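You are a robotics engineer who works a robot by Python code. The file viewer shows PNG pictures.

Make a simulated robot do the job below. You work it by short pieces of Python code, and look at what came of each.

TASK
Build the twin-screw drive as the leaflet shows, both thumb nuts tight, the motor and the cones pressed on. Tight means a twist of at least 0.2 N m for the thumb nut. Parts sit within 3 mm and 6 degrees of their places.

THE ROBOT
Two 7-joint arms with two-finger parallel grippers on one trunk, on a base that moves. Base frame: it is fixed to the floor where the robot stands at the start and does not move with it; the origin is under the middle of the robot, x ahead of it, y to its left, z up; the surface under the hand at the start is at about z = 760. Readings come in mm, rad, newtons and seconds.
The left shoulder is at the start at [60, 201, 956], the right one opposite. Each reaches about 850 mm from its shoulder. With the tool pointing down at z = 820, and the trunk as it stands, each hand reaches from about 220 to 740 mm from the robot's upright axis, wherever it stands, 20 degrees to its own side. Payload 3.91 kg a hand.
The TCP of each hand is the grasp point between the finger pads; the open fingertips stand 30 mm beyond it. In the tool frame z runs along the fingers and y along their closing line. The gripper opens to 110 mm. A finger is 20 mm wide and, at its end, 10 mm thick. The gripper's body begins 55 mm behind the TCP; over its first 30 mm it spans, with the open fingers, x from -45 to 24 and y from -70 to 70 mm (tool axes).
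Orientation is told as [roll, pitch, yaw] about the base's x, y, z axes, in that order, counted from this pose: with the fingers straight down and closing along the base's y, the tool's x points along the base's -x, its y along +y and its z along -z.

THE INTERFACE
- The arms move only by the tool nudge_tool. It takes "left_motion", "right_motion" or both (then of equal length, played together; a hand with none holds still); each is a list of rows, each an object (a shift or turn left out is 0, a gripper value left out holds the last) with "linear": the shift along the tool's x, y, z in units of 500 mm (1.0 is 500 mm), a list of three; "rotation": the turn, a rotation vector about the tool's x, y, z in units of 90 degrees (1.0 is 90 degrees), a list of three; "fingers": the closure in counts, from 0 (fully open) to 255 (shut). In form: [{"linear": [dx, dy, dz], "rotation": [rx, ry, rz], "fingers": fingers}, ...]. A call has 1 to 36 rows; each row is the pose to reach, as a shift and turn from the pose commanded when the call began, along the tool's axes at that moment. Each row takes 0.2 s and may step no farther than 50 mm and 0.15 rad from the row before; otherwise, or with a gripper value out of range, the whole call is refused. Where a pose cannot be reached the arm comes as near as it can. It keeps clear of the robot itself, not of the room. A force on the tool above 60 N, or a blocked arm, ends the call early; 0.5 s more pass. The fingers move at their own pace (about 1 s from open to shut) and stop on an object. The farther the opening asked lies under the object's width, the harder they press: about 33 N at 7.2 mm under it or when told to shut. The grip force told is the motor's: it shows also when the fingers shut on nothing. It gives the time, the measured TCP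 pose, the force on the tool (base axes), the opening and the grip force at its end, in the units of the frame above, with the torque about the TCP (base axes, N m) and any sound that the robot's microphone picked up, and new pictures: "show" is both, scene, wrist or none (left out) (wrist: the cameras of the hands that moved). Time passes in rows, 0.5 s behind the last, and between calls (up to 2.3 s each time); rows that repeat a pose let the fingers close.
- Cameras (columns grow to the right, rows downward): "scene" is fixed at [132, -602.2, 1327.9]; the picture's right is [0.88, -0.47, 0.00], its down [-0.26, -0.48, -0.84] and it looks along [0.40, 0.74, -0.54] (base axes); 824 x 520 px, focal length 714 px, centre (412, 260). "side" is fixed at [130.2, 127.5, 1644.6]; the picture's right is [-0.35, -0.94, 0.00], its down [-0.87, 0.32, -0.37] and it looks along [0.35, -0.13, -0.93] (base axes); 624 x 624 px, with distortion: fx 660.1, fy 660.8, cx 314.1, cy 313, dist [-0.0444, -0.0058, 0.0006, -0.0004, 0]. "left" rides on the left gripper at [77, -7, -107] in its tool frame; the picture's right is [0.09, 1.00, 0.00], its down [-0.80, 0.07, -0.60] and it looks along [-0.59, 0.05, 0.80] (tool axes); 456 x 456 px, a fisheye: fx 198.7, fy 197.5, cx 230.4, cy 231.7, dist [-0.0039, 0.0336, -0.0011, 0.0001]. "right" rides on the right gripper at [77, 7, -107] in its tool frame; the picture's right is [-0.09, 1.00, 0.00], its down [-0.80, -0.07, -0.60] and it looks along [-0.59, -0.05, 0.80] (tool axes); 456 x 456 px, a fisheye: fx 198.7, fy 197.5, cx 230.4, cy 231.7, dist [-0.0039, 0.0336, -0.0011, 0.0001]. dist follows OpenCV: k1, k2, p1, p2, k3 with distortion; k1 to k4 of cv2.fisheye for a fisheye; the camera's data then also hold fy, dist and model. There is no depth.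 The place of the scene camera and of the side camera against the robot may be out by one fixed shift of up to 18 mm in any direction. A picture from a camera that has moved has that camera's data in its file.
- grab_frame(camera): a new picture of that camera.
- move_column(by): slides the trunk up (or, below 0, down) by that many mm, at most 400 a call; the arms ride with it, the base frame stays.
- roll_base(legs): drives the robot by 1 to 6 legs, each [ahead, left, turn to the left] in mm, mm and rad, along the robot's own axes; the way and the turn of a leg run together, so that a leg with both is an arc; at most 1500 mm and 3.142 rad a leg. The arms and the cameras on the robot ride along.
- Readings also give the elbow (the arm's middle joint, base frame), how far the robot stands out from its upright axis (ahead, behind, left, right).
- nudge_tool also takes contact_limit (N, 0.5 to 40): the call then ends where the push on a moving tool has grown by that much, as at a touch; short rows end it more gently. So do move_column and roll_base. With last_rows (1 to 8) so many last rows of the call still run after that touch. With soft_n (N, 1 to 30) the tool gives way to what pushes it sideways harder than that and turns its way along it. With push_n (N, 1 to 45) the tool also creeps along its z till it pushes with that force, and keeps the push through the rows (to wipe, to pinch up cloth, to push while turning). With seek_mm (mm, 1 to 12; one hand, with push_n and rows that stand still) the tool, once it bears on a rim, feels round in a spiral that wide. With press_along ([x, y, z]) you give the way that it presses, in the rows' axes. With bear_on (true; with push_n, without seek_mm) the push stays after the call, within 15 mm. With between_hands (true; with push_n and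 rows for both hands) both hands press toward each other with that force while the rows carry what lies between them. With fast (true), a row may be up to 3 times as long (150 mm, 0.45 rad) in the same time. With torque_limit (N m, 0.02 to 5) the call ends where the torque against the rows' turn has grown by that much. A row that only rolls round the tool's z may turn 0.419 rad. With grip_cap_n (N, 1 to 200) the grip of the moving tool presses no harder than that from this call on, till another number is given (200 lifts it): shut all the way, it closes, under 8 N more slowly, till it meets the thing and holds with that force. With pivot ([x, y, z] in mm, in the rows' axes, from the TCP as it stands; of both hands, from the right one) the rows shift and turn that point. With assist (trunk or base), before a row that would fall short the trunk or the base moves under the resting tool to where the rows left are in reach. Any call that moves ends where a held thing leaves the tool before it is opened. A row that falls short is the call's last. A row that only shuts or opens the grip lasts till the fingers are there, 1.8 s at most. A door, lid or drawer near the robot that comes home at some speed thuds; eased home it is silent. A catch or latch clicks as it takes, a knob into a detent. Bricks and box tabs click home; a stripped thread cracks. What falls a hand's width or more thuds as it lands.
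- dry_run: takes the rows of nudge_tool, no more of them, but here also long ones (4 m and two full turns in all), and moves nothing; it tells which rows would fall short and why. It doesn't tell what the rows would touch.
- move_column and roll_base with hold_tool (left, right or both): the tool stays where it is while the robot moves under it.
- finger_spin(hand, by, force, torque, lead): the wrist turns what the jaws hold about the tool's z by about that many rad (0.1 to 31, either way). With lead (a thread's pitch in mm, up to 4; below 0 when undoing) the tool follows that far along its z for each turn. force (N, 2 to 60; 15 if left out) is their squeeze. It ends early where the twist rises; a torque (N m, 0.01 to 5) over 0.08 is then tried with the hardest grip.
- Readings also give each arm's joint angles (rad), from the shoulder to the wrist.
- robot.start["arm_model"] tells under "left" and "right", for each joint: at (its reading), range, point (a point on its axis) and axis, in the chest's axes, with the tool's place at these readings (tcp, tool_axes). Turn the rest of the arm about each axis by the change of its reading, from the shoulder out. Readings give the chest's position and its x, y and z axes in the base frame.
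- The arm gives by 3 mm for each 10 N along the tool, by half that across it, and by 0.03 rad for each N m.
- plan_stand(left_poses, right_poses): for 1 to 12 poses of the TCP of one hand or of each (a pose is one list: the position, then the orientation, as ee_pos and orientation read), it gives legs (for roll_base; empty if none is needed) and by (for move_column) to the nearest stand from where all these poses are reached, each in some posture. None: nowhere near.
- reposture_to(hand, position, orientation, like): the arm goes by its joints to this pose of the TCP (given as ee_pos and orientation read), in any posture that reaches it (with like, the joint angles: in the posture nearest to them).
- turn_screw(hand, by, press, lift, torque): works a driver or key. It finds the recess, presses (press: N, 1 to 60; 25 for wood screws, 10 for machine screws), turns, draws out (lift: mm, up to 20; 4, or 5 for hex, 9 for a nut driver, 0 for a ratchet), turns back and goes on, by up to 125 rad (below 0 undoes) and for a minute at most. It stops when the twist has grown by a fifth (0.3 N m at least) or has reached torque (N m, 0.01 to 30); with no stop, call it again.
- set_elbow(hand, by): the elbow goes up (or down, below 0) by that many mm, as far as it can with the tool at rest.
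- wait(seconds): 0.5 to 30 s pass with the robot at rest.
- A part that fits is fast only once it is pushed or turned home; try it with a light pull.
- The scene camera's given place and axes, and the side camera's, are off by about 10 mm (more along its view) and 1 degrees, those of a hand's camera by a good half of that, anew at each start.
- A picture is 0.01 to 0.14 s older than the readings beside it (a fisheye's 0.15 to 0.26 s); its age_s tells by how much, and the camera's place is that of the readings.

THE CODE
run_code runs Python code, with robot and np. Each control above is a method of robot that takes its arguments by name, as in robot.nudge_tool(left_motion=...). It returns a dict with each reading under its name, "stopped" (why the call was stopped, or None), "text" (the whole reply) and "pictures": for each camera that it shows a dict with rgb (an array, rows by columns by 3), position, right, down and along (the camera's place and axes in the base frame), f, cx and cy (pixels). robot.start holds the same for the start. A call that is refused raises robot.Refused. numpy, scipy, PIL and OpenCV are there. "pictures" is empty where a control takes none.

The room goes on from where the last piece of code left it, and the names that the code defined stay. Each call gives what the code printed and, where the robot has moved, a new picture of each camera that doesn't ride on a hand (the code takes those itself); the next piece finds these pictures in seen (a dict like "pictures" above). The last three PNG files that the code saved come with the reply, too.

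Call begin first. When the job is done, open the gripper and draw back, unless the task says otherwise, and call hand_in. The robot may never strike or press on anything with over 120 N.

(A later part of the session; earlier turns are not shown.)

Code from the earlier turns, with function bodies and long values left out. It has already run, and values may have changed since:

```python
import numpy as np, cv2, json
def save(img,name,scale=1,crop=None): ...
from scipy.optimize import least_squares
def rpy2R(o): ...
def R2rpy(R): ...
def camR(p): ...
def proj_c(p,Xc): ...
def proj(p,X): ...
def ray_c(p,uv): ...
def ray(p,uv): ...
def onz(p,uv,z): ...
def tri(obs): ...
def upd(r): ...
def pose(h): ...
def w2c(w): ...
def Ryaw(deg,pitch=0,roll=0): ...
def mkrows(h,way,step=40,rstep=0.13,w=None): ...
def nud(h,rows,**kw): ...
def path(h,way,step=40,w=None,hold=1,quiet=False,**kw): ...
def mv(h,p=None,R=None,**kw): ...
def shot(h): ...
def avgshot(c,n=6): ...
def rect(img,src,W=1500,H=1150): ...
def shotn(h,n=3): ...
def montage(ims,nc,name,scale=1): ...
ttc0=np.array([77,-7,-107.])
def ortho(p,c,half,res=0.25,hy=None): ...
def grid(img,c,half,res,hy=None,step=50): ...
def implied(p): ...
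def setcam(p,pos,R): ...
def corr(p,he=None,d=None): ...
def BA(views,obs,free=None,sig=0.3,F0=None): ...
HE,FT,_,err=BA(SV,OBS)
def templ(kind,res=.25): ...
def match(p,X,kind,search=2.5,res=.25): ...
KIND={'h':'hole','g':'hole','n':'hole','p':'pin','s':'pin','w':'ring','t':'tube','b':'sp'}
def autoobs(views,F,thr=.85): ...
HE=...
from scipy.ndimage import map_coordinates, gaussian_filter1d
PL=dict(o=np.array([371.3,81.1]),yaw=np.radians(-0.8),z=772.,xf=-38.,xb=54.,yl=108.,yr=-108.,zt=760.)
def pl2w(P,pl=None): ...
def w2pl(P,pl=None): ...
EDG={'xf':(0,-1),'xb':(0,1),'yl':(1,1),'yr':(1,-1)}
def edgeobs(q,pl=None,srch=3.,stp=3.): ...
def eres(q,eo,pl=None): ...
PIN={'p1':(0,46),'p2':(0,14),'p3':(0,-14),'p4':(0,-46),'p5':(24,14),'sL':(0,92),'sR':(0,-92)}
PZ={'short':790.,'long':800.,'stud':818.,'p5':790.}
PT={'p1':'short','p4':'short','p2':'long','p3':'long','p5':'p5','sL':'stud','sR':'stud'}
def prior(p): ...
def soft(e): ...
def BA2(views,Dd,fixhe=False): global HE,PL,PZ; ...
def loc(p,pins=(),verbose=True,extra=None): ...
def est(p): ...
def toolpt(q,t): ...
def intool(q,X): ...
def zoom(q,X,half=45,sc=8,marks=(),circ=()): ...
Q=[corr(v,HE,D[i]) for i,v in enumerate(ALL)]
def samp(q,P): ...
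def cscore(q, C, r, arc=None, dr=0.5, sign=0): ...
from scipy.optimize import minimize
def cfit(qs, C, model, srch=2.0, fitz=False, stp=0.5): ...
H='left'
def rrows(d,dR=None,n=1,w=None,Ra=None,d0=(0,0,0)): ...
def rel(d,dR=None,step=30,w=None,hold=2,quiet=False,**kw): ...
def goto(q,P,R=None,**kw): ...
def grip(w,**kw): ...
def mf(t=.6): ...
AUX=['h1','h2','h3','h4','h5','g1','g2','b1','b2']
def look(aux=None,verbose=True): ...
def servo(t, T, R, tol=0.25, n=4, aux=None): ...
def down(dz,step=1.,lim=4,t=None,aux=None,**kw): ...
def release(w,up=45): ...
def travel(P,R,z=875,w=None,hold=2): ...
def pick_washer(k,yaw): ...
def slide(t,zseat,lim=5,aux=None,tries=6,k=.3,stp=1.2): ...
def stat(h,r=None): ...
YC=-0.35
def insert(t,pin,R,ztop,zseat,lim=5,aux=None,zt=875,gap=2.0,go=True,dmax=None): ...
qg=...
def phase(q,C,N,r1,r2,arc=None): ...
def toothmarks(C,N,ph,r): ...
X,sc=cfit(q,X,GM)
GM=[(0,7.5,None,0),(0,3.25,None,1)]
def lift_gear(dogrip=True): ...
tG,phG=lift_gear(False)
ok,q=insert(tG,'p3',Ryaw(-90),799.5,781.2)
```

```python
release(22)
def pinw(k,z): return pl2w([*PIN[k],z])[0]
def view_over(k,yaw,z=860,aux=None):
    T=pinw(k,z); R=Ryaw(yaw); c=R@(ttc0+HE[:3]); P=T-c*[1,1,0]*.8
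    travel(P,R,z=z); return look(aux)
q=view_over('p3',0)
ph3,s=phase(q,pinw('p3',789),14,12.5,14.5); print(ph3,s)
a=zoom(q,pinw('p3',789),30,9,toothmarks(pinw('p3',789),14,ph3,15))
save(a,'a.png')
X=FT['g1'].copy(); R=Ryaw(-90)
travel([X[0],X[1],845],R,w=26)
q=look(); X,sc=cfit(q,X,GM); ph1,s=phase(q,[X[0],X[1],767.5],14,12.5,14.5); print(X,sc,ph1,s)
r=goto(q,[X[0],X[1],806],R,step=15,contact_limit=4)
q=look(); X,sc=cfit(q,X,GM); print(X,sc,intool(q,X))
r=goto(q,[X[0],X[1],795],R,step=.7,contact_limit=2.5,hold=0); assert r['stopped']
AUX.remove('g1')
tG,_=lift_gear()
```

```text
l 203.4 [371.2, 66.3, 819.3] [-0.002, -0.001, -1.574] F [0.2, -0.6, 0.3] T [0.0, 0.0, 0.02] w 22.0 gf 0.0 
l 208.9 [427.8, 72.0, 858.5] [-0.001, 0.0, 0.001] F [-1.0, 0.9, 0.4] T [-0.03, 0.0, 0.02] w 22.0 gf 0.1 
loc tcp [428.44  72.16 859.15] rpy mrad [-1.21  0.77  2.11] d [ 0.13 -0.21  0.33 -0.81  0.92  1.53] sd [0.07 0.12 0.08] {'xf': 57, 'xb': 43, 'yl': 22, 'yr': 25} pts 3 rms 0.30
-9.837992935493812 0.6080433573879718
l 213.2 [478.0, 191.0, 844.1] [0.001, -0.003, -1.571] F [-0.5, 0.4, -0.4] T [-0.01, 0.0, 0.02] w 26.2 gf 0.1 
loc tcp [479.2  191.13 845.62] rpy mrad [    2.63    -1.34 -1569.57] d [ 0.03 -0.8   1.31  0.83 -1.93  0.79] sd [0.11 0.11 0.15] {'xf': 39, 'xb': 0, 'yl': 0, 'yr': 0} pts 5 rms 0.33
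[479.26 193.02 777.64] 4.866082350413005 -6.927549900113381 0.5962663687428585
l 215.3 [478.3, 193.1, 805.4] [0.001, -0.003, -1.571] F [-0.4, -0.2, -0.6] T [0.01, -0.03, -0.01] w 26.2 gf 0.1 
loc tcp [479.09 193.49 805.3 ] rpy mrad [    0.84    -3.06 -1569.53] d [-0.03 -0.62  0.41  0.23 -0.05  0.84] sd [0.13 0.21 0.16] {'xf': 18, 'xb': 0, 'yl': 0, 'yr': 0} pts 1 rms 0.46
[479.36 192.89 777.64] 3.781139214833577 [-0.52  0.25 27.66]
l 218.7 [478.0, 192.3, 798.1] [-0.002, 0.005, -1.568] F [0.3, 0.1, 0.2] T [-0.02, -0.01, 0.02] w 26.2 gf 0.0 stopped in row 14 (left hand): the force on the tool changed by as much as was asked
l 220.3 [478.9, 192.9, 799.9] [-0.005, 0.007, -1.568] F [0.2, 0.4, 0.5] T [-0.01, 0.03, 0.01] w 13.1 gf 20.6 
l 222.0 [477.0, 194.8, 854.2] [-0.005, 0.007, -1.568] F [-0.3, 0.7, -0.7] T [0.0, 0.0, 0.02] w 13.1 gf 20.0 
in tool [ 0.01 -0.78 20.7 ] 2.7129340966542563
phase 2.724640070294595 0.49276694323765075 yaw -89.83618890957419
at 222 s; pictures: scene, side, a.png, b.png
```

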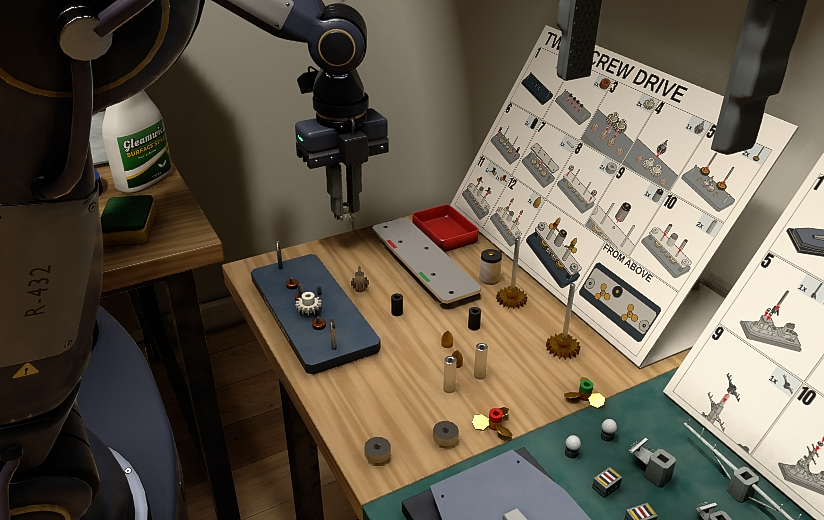

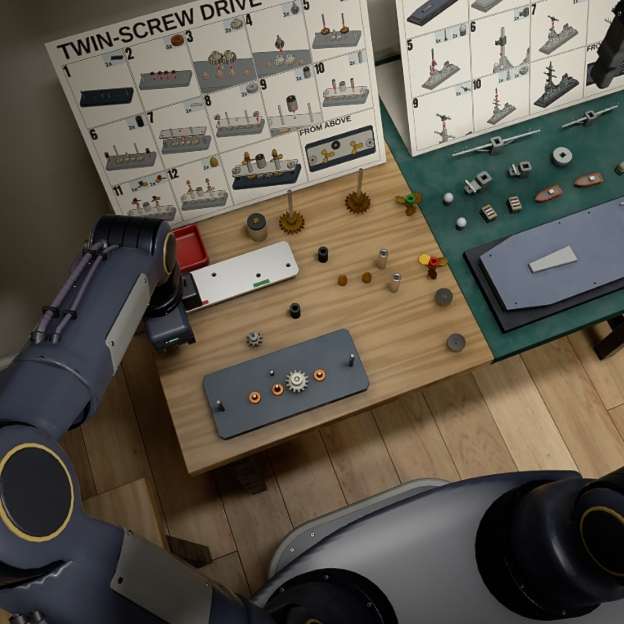

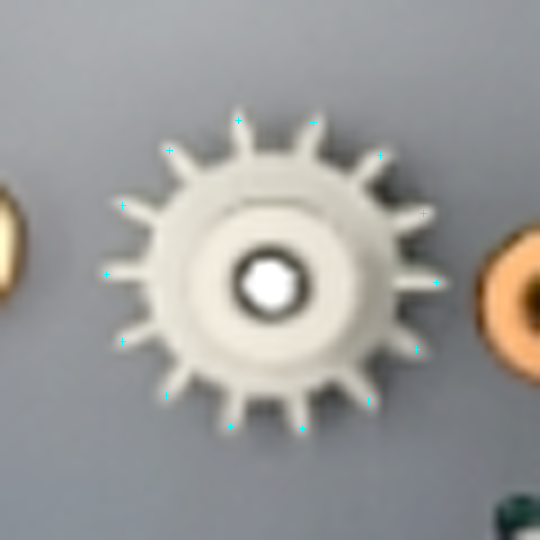

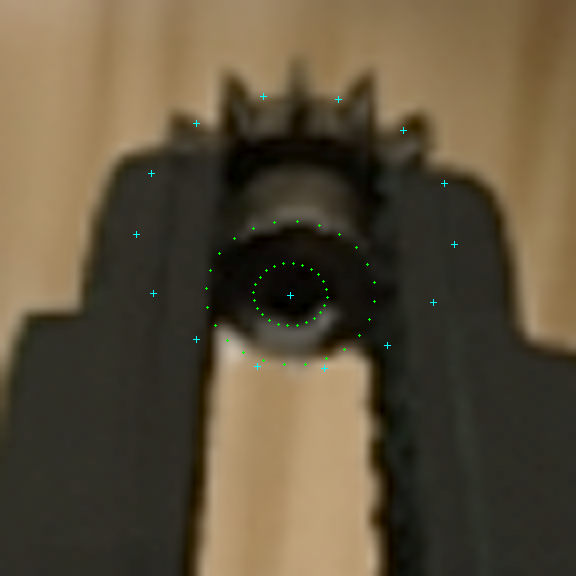

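```python
def plmod(x):
    pl=dict(PL); pl['o']=PL['o']+x[:2]; pl['yaw']=PL['yaw']+x[2]*1e-3; return pl
def loc(p,pins=(),verbose=True,psig=(.4,.4,3.)):
    pr=prior(p); x=np.r_[pr,0,0,0]; sg=np.array([.7,.7,.7,1.3,1.3,3.5,*psig]); x0=x.copy()
    for it in range(2):
        q=corr(p,HE,x[:6]); pl=plmod(x[6:]); eo=[o for o in edgeobs(q,pl) if not o[1]]; po=[]
        for k in pins:
            X=pl2w([*PIN[k],PZ[PT[k]]],pl)[0] if k in PIN else FT[k]
            P,sc,ct=match(q,X,KIND[k[0]],search=2.5)
            if P is not None and sc>.86 and ct>(90 if k in PIN else 45): po.append((k,proj(q,P)[0]))
        def f(x):
            q=corr(p,HE,x[:6]); pl=plmod(x[6:]); res=[(x-x0)/sg,soft(eres(q,eo,pl)/.12)*.35]
            if po:
                X=np.array([pl2w([*PIN[k],PZ[PT[k]]],pl)[0] if k in PIN else FT[k] for k,_ in po])
                res.append(soft((proj(q,X)-np.array([b for _,b in po])).ravel()/.18))
            return np.concatenate(res)
        s=least_squares(f,x); x=s.x
    pl=plmod(x[6:]); q=corr(p,HE,x[:6]); q['d']=x[:6]; q['pl']=pl; e=eres(q,eo,pl); q['dpl']=x[6:]
    C=np.linalg.inv(s.jac.T@s.jac); dd=q['ip'][:2]-pl['o']
    J=np.c_[np.eye(3),np.array([[0,-30,0],[30,0,0],[0,0,0]])*1e-3,-np.array([[1,0,-dd[1]*1e-3],[0,1,dd[0]*1e-3],[0,0,0]])]
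    q['sd']=np.sqrt(np.diag(J@C@J.T))
    if verbose: print('loc tcp',q['ip'],'rpy mrad',R2rpy(q['iR'])*1e3,'dplate',x[6:],'sd',q['sd'],{k:sum(o[0]==k for o in eo) for k in EDG},[k for k,_ in po],'rms %.2f'%(e.std() if len(e) else 0))
    return q
def look(aux=None,verbose=True,track=True):
    global PL
    p=shotn(H,2); q=loc(p,pins=PINV+(AUX if aux is None else aux),verbose=verbose)
    if track: PL=q['pl']
    return q
PINV=list(PIN)
q=view_over('p3',0,z=870); q=look()
print(PL)
ph3,s=phase(q,pinw('p3',789),14,12.5,14.5); print(ph3,s)
save(zoom(q,pinw('p3',789),100,4,[pinw(k,PZ[PT[k]]) for k in PIN]),'a.png')
def meshphase(NA,phA,NB,th):  # th: direction from A to B, degrees
    return (th+180+(NA*(th-phA)-180)/NB)
def wrap(a,per): return (a+per/2)%per-per/2
yawP=np.degrees(PL['yaw'])
need=meshphase(14,ph3,14,90+yawP); print(wrap(need,360/14), wrap(need-(-9.),360/14))
```

```text
l 226.0 [427.9, 71.3, 868.5] [0.006, 0.003, -0.001] F [-0.9, -0.1, -0.2] T [0.0, -0.01, 0.0] w 13.1 gf 19.9 
loc tcp [429.09  70.89 868.24] rpy mrad [ 3.85  4.35 -3.01] dplate [-0.19  0.01 -0.88] sd [0.09 0.14 0.09] {'xf': 57, 'xb': 61, 'yl': 24, 'yr': 23} ['h1', 'h2'] rms 0.14
loc tcp [428.98  70.91 868.24] rpy mrad [ 3.78  4.32 -3.5 ] dplate [-0.1   0.05 -0.34] sd [0.09 0.14 0.09] {'xf': 56, 'xb': 62, 'yl': 23, 'yr': 23} ['h1', 'h2'] rms 0.15
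{'o': array([370.68,  81.1 ]), 'yaw': np.float64(-0.015287430531361517), 'z': np.float64(775.7522336019264), 'xf': np.float64(-37.99669038773573), 'xb': np.float64(54.00295565520257), 'yl': np.float64(107.13977154400021), 'yr': np.float64(-107.01505204162515), 'zt': 760.0}
-9.962127354763835 0.602418283902529
-4.646826000471986 4.353173999528014
at 226 s; pictures: scene, side, a.png
```

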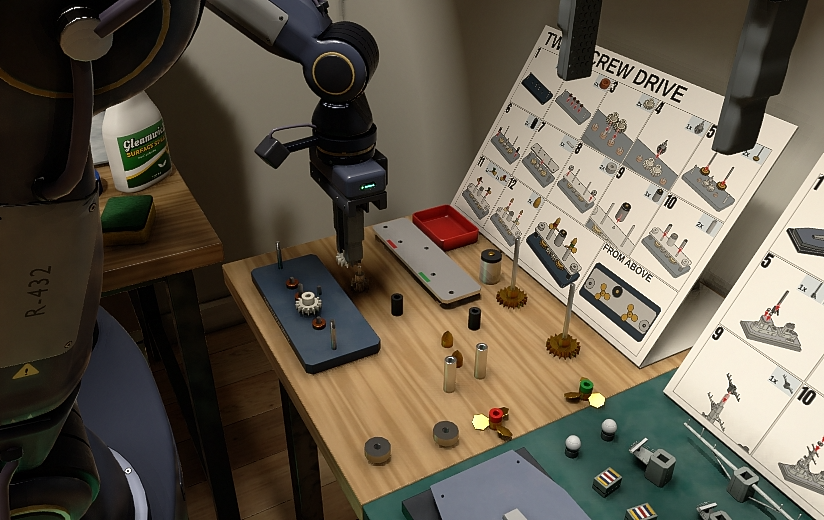

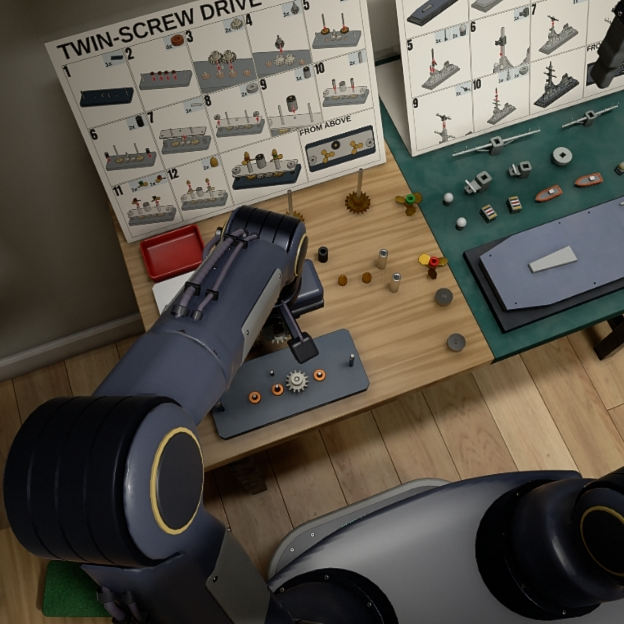

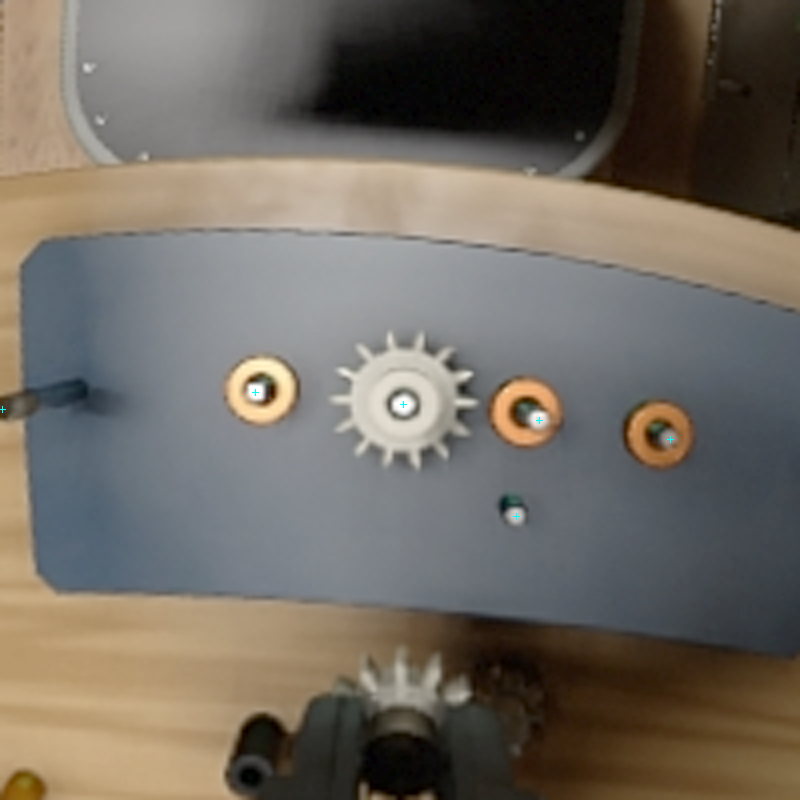

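```python
ok,q=insert(tG,'p2',Ryaw(-85.5),799.5,781.2); print(ok)
if ok:
    release(22)
    q=view_over('p2',0,z=860)
    ph3,s3=phase(q,pinw('p3',789),14,12.5,14.5); ph2,s2=phase(q,pinw('p2',789),14,12.5,14.5); print(ph3,s3,ph2,s2,wrap(meshphase(14,ph3,14,90+yawP)-ph2,360/14))
    save(zoom(q,pinw('p2',789),60,7,toothmarks(pinw('p2',789),14,ph2,15)),'a.png')
```

```text
l 230.3 [372.0, 95.4, 846.2] [-0.008, -0.001, -1.495] F [0.3, -0.1, 0.8] T [-0.02, 0.0, 0.03] w 13.1 gf 20.2 
 servo err [-0.12 -0.15 -6.77] rot mrad [ 1.34 -7.8   1.17] sd [0.07 0.19 0.14]
 servo err [ 0.29  0.18 -0.01] rot mrad [-0.   -8.21  1.35] sd [0.07 0.19 0.16]
 ->tcp [371.2   95.03 834.28] F [-0.31 -1.32 -0.27] T [-0.05, 0.02, -0.02] w 13.1 pt(plate) [ -0.01  13.54 795.58]
 .. [ -0.23  13.64 782.92] F [-0.07 -0.83 -0.12] 
l 239.0 [371.6, 94.7, 818.1] [-0.004, 0.0, -1.494] F [0.3, 1.0, 1.4] T [-0.01, 0.0, 0.0] w 13.1 gf 20.4 stopped in row 4 (left hand): the force on the tool changed by as much as was asked
 .. [ -0.3   13.58 781.33] F [-0.55 -0.83  1.96] stopped
True
l 240.6 [371.3, 94.5, 820.6] [-0.006, 0.001, -1.486] F [-0.2, -0.5, -0.7] T [0.0, 0.0, 0.05] w 22.3 gf 0.1 
l 246.0 [430.0, 98.1, 859.0] [0.0, 0.001, -0.005] F [-0.7, 0.6, -0.5] T [0.01, 0.01, 0.03] w 22.3 gf 0.2 
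loc tcp [429.93  99.37 859.18] rpy mrad [-2.77  2.84 -5.79] dplate [ 0.66 -0.34  2.07] sd [0.08 0.12 0.09] {'xf': 59, 'xb': 59, 'yl': 24, 'yr': 25} ['p5', 'h1', 'h5', 'b1'] rms 0.27
-10.349950154886614 0.5545265688467329 -3.766637015529704 0.5643608608523227 -0.49236618481954153
at 246 s; pictures: scene, side, a.png
```

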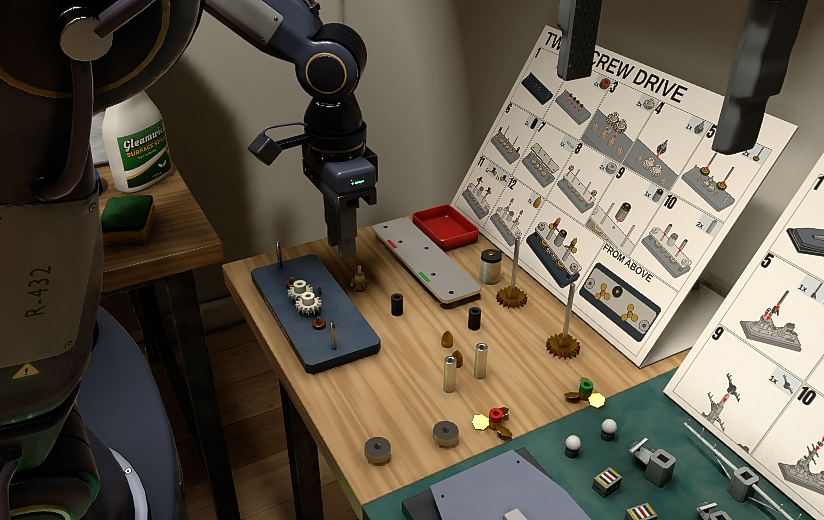

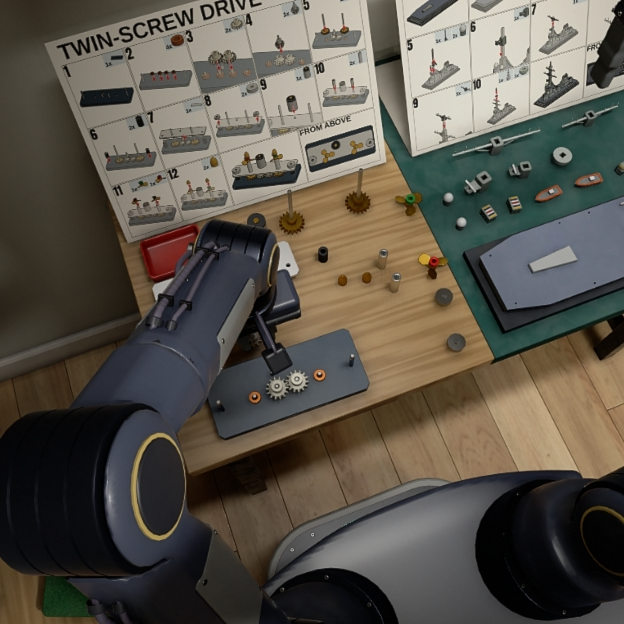

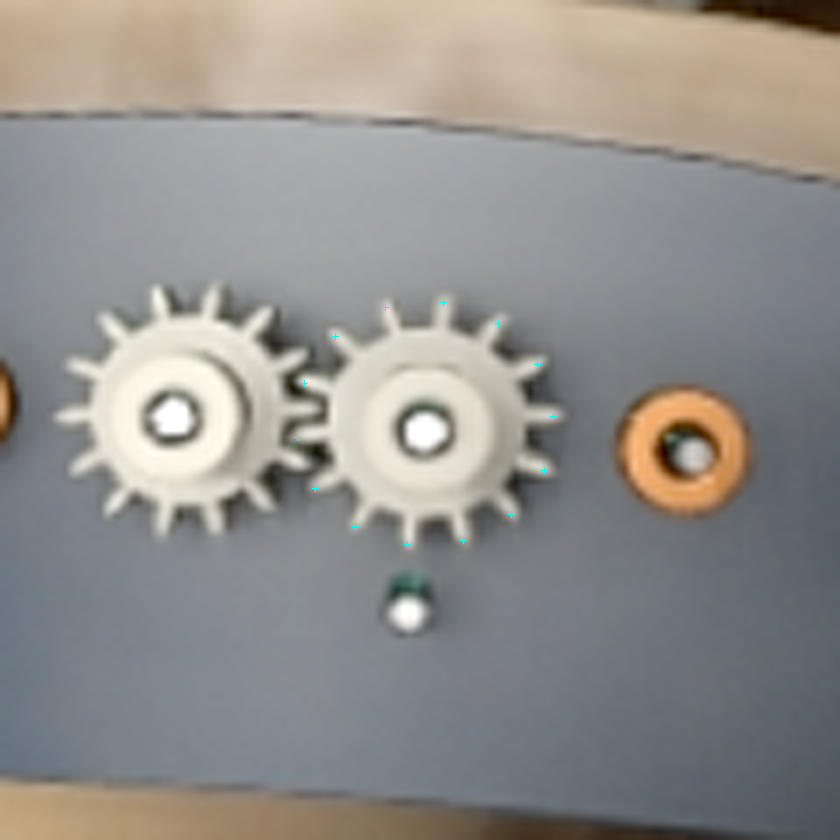

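```python
R=Ryaw(0); travel([456+75,101+6,850],R,z=860,w=26); q1=look()
X0=np.array([456.5,101,785])
travel([456,101,850],Ryaw(-90),z=860); q2=look()
save(np.hstack([zoom(qq,X0,40,7) for qq in (q1,q2,Q[16] if False else Q[15])]),'a.png')
def vslice(q,C,zs=(755,860),half=25,res=.15):
    # picture resampled on the upright plane through C that faces the camera
    d=np.array(C[:2])-q['position'][:2]; d/=np.linalg.norm(d); s=np.array([d[1],-d[0],0])
    us=np.arange(-half,half+.01,res); z=np.arange(zs[1],zs[0]-.01,-res); U,Z=np.meshgrid(us,z)
    P=np.array([C[0],C[1],0])+U[...,None]*s+Z[...,None]*np.array([0,0,1.])
    uv=proj(q,P.reshape(-1,3)).astype(np.float32).reshape(*U.shape,2); a=cv2.remap(q['rgb'],uv[...,0],uv[...,1],cv2.INTER_CUBIC)
    a=(255*(a/255.)**.75).astype(np.uint8)
    for zz in range(int(np.ceil(zs[0]/5)*5),int(zs[1])+1,5):
        v=int(round((zs[1]-zz)/res)); cv2.line(a,(0,v),(10,v),(0,255,255),1); cv2.putText(a,str(zz),(12,v+4),0,.35,(0,255,255),1); cv2.drawMarker(a,(len(us)//2,v),(0,255,255),cv2.MARKER_CROSS,5,1)
    for u in range(-int(half//5*5),int(half)+1,5): cv2.line(a,(int(round((u+half)/res)),0),(int(round((u+half)/res)),10),(0,255,255),1)
    return a
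Xo=onz(Q[15],[[727/3,478/3]],780)
save(np.hstack([vslice(Q[15],[492.3,88.3],(750,810),20,.1),vslice(q2,X0,(750,810),20,.1),vslice(Q[0],[492.3,88.3],(750,810),20,.1)]),'b.png')
```

```text
l 247.7 [529.8, 107.7, 848.7] [-0.004, 0.001, 0.004] F [-0.3, -0.3, 0.6] T [0.03, -0.01, 0.02] w 26.4 gf 0.1 
loc tcp [529.46 106.77 849.52] rpy mrad [-4.53  1.33  3.67] dplate [-0.  -0.2 -0.2] sd [0.45 0.47 0.23] {'xf': 0, 'xb': 0, 'yl': 12, 'yr': 2} ['h4', 'b1'] rms 0.04
l 251.7 [455.1, 100.3, 848.0] [-0.001, -0.002, -1.57] F [0.2, -0.4, 0.4] T [-0.01, 0.01, -0.02] w 26.4 gf 0.1 
loc tcp [456.   101.08 848.97] rpy mrad [   -0.46    -3.39 -1568.65] dplate [ 0.   -0.11  0.66] sd [0.16 0.13 0.19] {'xf': 66, 'xb': 0, 'yl': 25, 'yr': 0} ['p5', 'sL', 'h1', 'h2', 'h3', 'h4'] rms 0.15
at 252 s; pictures: scene, side, a.png, b.png
```

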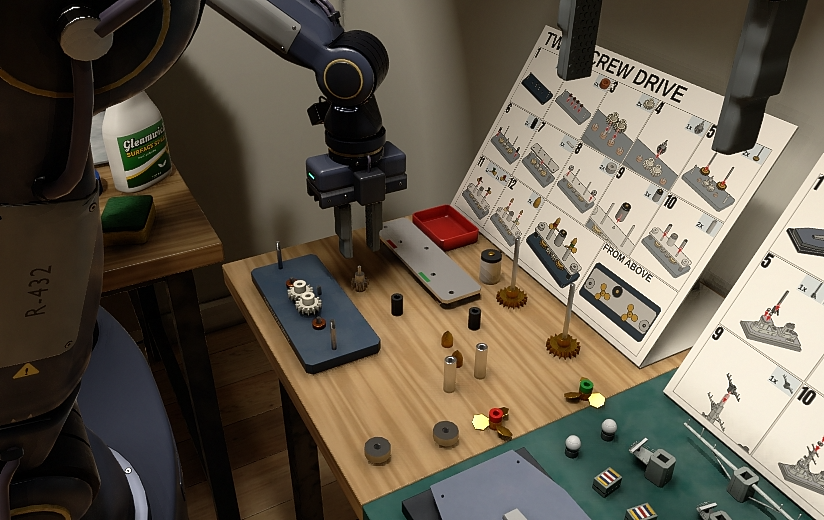

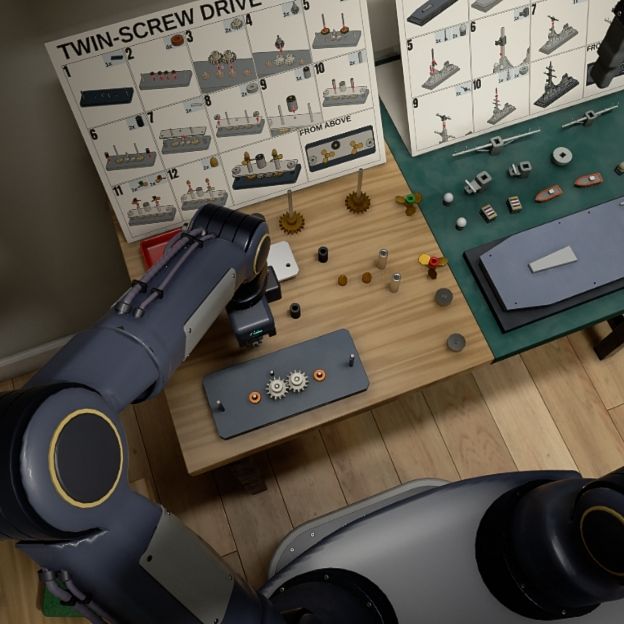

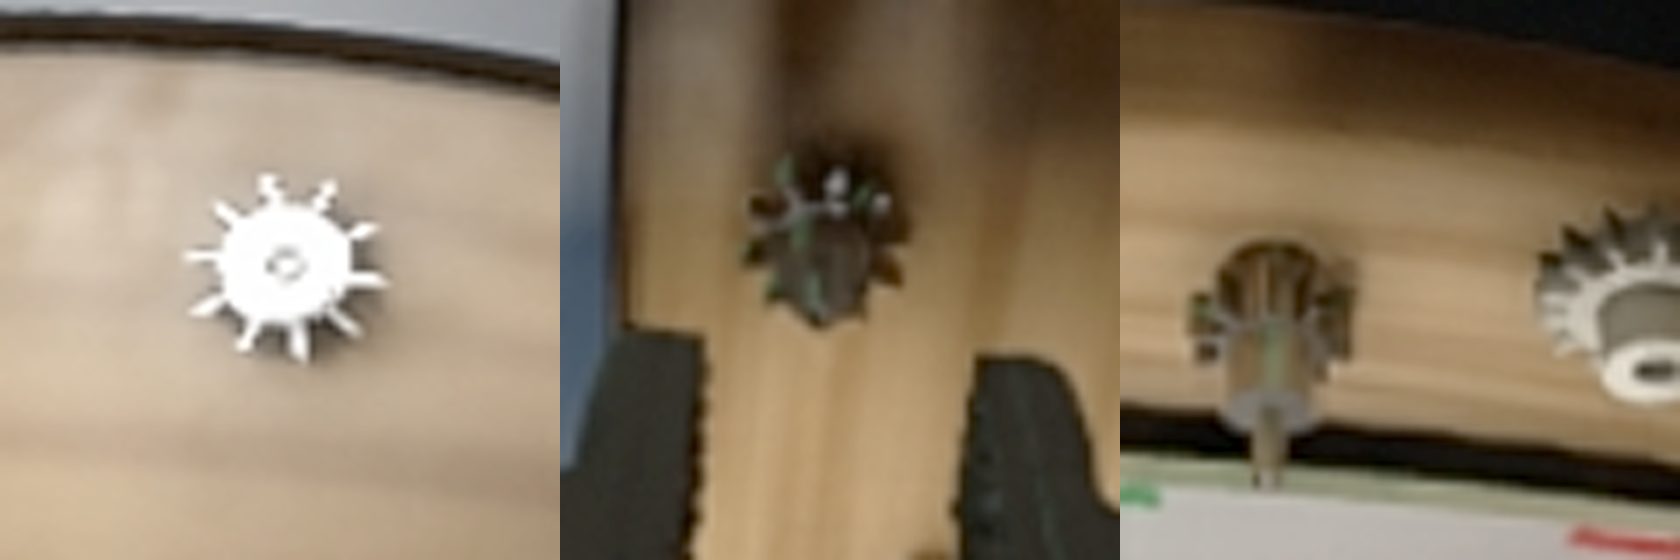

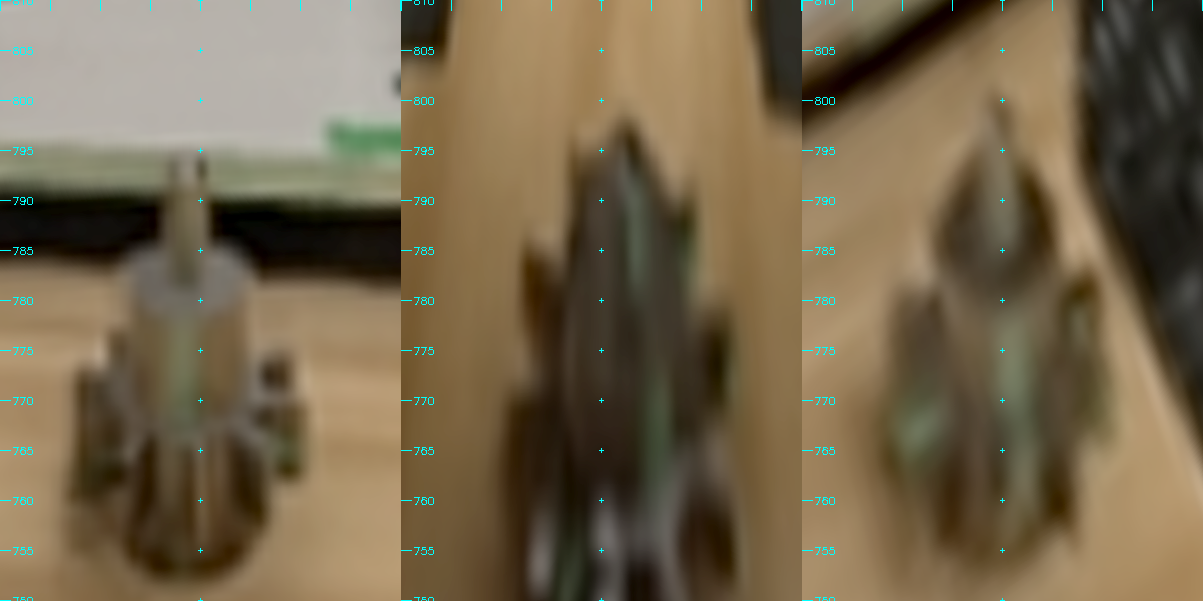

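```python
X,sc=cfit(q1,[455,101,773],[(0,7.5,None,-1)]); print(X,sc)
php,s=phase(q1,X,10,8.5,10.5); print(php,s)
a=zoom(q1,X,30,8,toothmarks(X,10,php,11)+[X+[0,0,23]],[(X,7.5)])
R=Ryaw(0); travel([X[0],X[1],850],R,z=850,w=24)
q=look(); b=zoom(q,X,30,8,toothmarks(X,10,php,11)+[X+[0,0,23]],[(X+[0,0,11],6.5)])
r=goto(q,[X[0],X[1],811],R,step=15,contact_limit=3)
q=look(); c=zoom(q,X+[0,0,5],30,8,toothmarks(X,10,php,11)+[X+[0,0,23]],[(X+[0,0,11],6.5)])
montage([a,b,c],3,'a.png'); print(intool(q,X)); Xp=X
```

```text
[453.98 101.2  773.  ] 2.727331797281901
13.811116875693354 0.5277977905757815
l 255.4 [453.4, 102.8, 849.5] [0.001, 0.0, 0.003] F [0.0, -0.2, 0.1] T [-0.01, 0.01, 0.01] w 24.3 gf 0.1 
loc tcp [453.53 101.99 850.02] rpy mrad [0.   2.37 3.82] dplate [-0.11  0.22  1.22] sd [0.06 0.11 0.09] {'xf': 66, 'xb': 66, 'yl': 25, 'yr': 23} ['p4', 'p5', 'h1', 'h3', 'h5', 'b1'] rms 0.20
l 257.5 [455.2, 100.3, 810.6] [0.002, 0.002, -0.005] F [-0.1, 0.1, -0.3] T [0.01, -0.01, 0.01] w 24.3 gf 0.0 
loc tcp [454.96 101.44 811.31] rpy mrad [ 0.75  2.17 -6.07] dplate [ 0.03 -0.3  -1.22] sd [0.04 0.11 0.11] {'xf': 49, 'xb': 66, 'yl': 23, 'yr': 18} [] rms 0.07
[ 0.89 -0.28 38.31]
at 258 s; pictures: scene, side, a.png
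```

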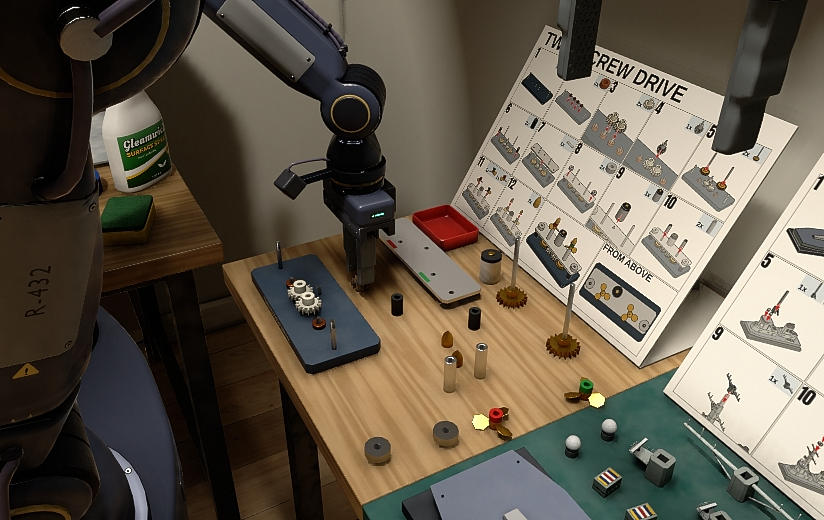

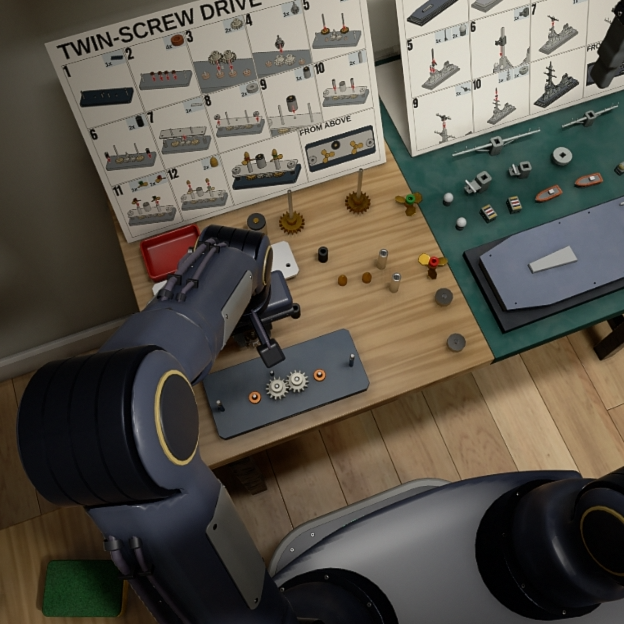

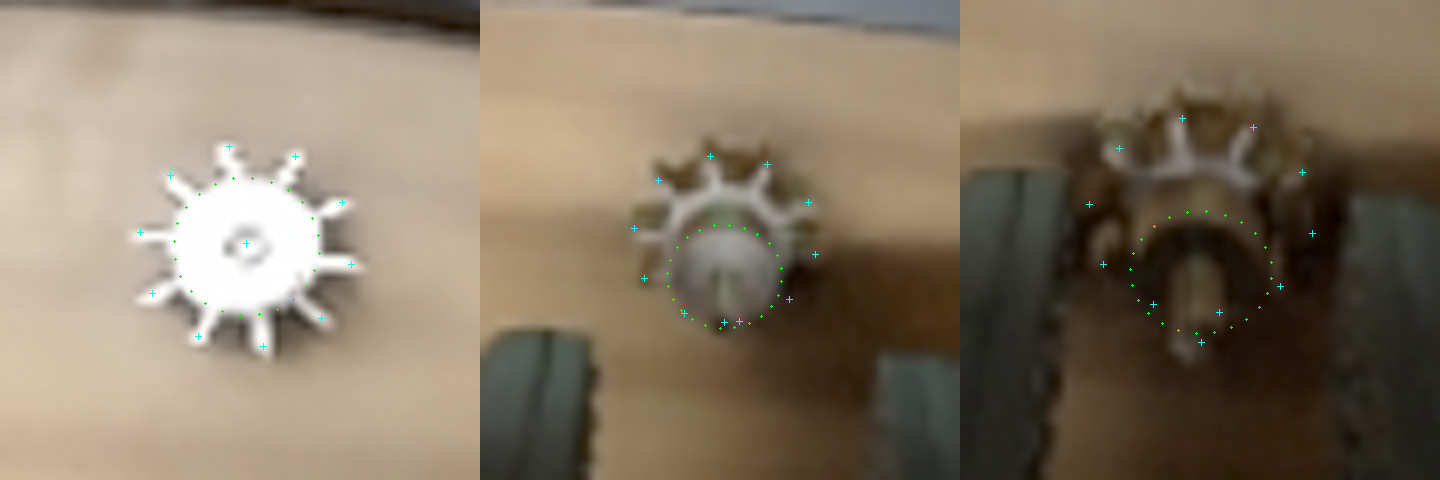

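```python
goto(q,[Xp[0]+.8,Xp[1]-.3,808],R,hold=1,contact_limit=3); grip(18)
r=rel([0,0,-8],step=.6,contact_limit=2.5,hold=0); assert r['stopped']
q=look(); zt_p=q['ip'][2]-30; print('teeth top',zt_p)
rel([0,0,2.5],hold=1,quiet=True); r=grip(0,grip_cap_n=22)
q=look(); zg=q['ip'][2]; print('grip z',zg)
qa=q
rel([0,0,15],step=8,hold=0,quiet=True); rel([0,0,40],hold=1)
qb=est(shotn(H))
def held_overlay(q,t,circs,marks=(),half=36,sc=8):
    # t: bottom centre in tool axes; circs: (height over bottom, radius)
    return zoom(q,toolpt(q,np.array(t)-[0,0,circs[0][0]]),half,sc,[toolpt(q,np.array(t)-[0,0,h]) for h,_ in circs]+list(marks),[(toolpt(q,np.array(t)-[0,0,h]),rr) for h,rr in circs])
tP=np.array([0,YC,zg-759.7])
montage([held_overlay(qq,tP,[(zt_p-759.7,7.5),(24,6.5),(37,2.)]) for qq in (qa,qb)],2,'a.png')
```

```text
l 258.1 [454.2, 100.6, 807.9] [-0.002, -0.004, 0.004] F [-0.3, -0.4, -0.4] T [-0.03, -0.01, 0.0] w 24.3 gf 0.2 
l 259.1 [455.6, 100.6, 807.8] [0.0, -0.002, 0.004] F [0.5, 0.4, -0.8] T [-0.01, 0.0, 0.03] w 18.4 gf 0.0 
l 261.6 [454.5, 100.3, 804.9] [0.0, -0.002, 0.004] F [-0.5, 0.8, -0.5] T [0.01, -0.02, -0.01] w 18.4 gf 0.0 stopped in row 10 (left hand): the force on the tool changed by as much as was asked
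loc tcp [454.38 100.86 803.9 ] rpy mrad [-1.43 -1.94  4.51] dplate [0.23 0.31 1.39] sd [0.04 0.11 0.1 ] {'xf': 43, 'xb': 66, 'yl': 22, 'yr': 16} ['b1'] rms 0.06
teeth top 773.8950660276226
l 263.8 [453.3, 100.7, 806.5] [-0.004, -0.005, 0.004] F [-0.1, -0.3, 0.4] T [0.01, 0.02, -0.02] w 10.8 gf 19.6 
loc tcp [453.97 101.2  806.4 ] rpy mrad [-4.79 -5.6   3.97] dplate [ 0.06  0.06 -0.48] sd [0.04 0.11 0.1 ] {'xf': 47, 'xb': 66, 'yl': 22, 'yr': 17} ['b1'] rms 0.06
grip z 806.4049763201399
l 265.6 [454.4, 101.7, 862.6] [-0.004, -0.005, 0.004] F [0.1, 0.2, -0.3] T [0.01, -0.03, 0.03] w 10.8 gf 19.0
at 266 s; pictures: scene, side, a.png
```

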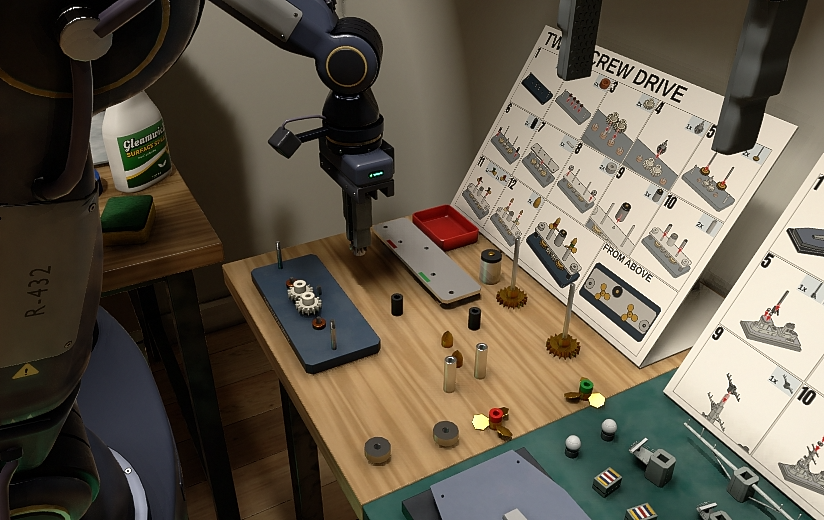

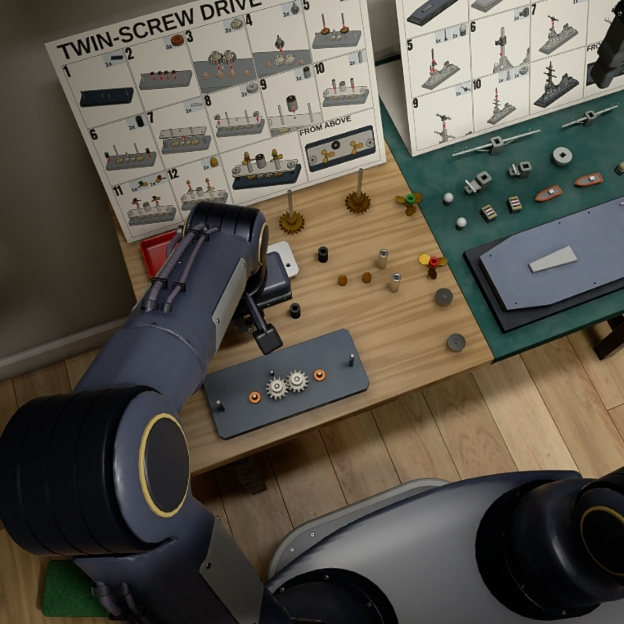

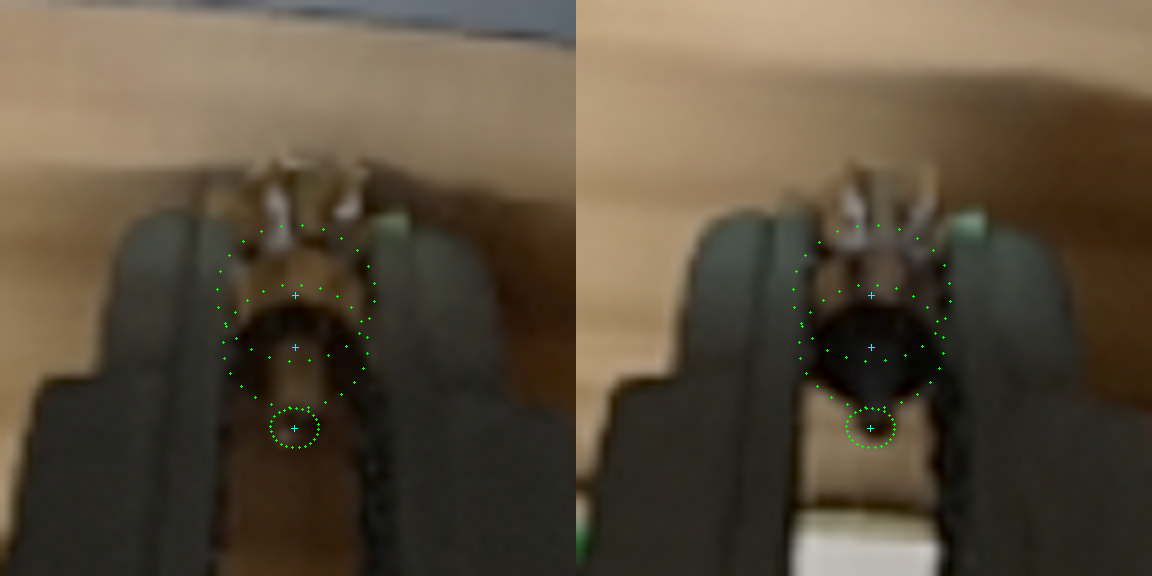

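```python
def gearfit(q,C,N,r1,r2,ph0=None):
    # centre that gives the cleanest tooth pattern
    def f(d):
        th=np.linspace(0,2*np.pi,N*16,endpoint=False); rs=np.linspace(r1,r2,7)
        P=np.array(C)+[d[0],d[1],0]+np.stack([rs[:,None]*np.cos(th),rs[:,None]*np.sin(th),0*rs[:,None]*th],-1)
        s=np.log(samp(q,P)[...,2].clip(0)+8).mean(0); return -abs((s*np.exp(1j*N*th)).mean())
    s=minimize(f,[0,0],method='Nelder-Mead',options=dict(initial_simplex=[[0,0],[.4,0],[0,.4]],xatol=.02)); return np.array(C)+[*s.x,0]
for qq in (Q[17],q1):
    C=gearfit(qq,[454.5,101,773.9],10,8.3,11); print(C,phase(qq,C,10,8.5,10.5),intool(qa,C))
    Xh,sc=cfit(qq,[454.5,101,784],[(0,6,None,0)]); print(Xh)
C=gearfit(Q[17],[454.5,101,773.9],10,8.3,11)
for h in (22,23,24,25):
    W,sc=cfit([qb],toolpt(qb,tP-[0,0,h]),[(0,6.,(0,70),0),(0,6.,(180,70),0)]); print(h,intool(qb,W),sc)
php=phase(Q[17],C,10,8.5,10.5)[0]
need=meshphase(14,ph2,10,yawP); print('need',wrap(need,36),'has',php,'turn',wrap(need-php,36))
yaw=np.degrees(R2rpy(qb['iR'])[2])
Cb=toolpt(qb,[-.9,YC,tP[2]-14.2])
save(np.hstack([zoom(Q[17],C,36,8,toothmarks(C,10,php,11),[(C,7.5),(C+[0,0,10],6)]),zoom(qb,Cb,36,8,toothmarks(Cb,10,php,11),[(Cb,7.5),(Cb+[0,0,10],6)])]),'a.png')
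```

```text
[454.62 101.19 773.9 ] (np.float64(14.530318403989998), np.float64(0.6023692264840721)) [-0.46  0.14 32.51]
[454.39 101.23 784.  ]
[454.18 101.19 773.9 ] (np.float64(14.131638116184627), np.float64(0.5330918259637364)) [-0.03  0.14 32.51]
[453.97 102.77 784.  ]
22 [-2.02 -0.08 24.71] 1.2662629286448162
23 [-1.42 -0.24 23.71] 1.2541460990905762
24 [-0.84 -0.31 22.71] 1.2418289184570312
25 [-0.16 -0.38 21.71] 1.2308806975682578
need -14.828880775969878 has 14.530318403989998 turn 6.640800820040113
at 266 s; pictures: a.png
```

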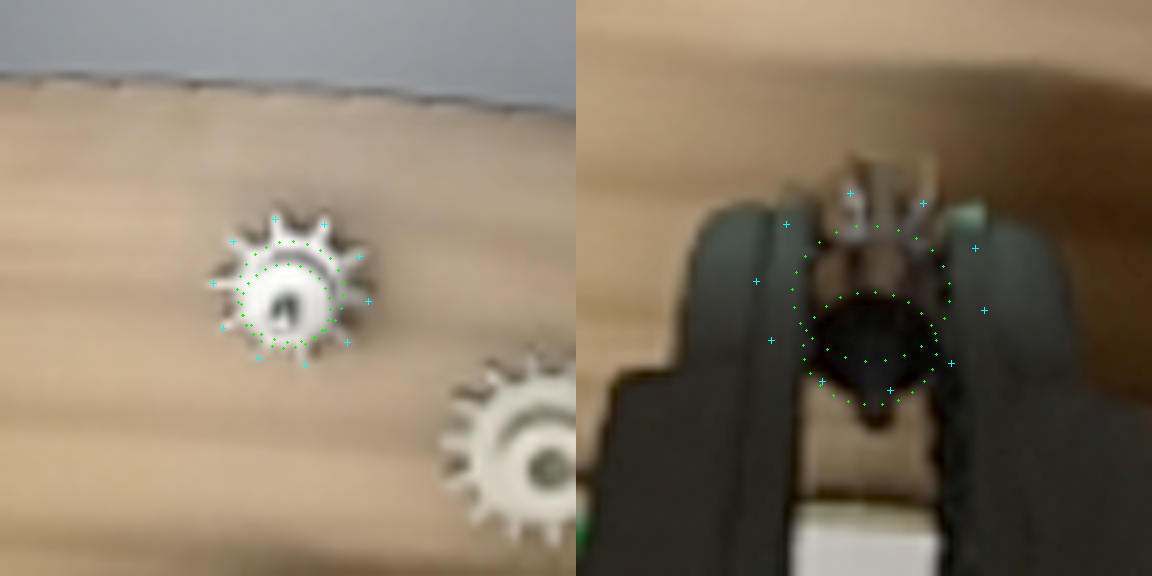

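```python
tP=np.array([-.7,YC,46.6])
ok,q=insert(tP,'p5',Ryaw(6.8),788.5,775.7,zt=890,gap=2.5); print(ok)
save(zoom(q,pinw('p5',789),50,8),'a.png')
```

```text
l 267.8 [394.2, 95.5, 843.8] [0.001, 0.0, 0.118] F [0.4, -0.4, -0.9] T [-0.01, 0.01, 0.0] w 10.8 gf 19.3 
 servo err [-0.25  0.06 -6.55] rot mrad [-0.84  0.51 -0.22] sd [0.19 0.15 0.12]
 servo err [-0.14  0.28  0.04] rot mrad [-0.89  0.25  2.16] sd [0.19 0.14 0.11]
 ->tcp [394.77  94.79 832.09] F [ 0.3  0.4 -0.3] T [-0.02, -0.04, 0.02] w 10.8 pt(plate) [ 24.19  13.61 785.49]
 ->tcp [394.69  95.21 827.47] F [ 0.19 -0.39 -0.41] T [0.02, -0.02, -0.02] w 10.8 pt(plate) [ 24.16  13.87 780.87]
 .. [ 24.36  13.6  775.13] F [1.3  2.11 1.7 ] 
 .. [ 24.33  13.55 775.12] F [0.5  0.7  4.71] 
l 281.7 [394.3, 94.4, 821.4] [0.003, 0.0, 0.116] F [-0.3, -0.4, -0.5] T [-0.02, 0.0, 0.0] w 10.8 gf 18.8 stopped in row 4 (left hand): the force on the tool changed by as much as was asked
 .. [ 24.33  13.53 775.45] F [ 0.1   0.21 -0.25] stopped
True
at 282 s; pictures: scene, side, a.png
```

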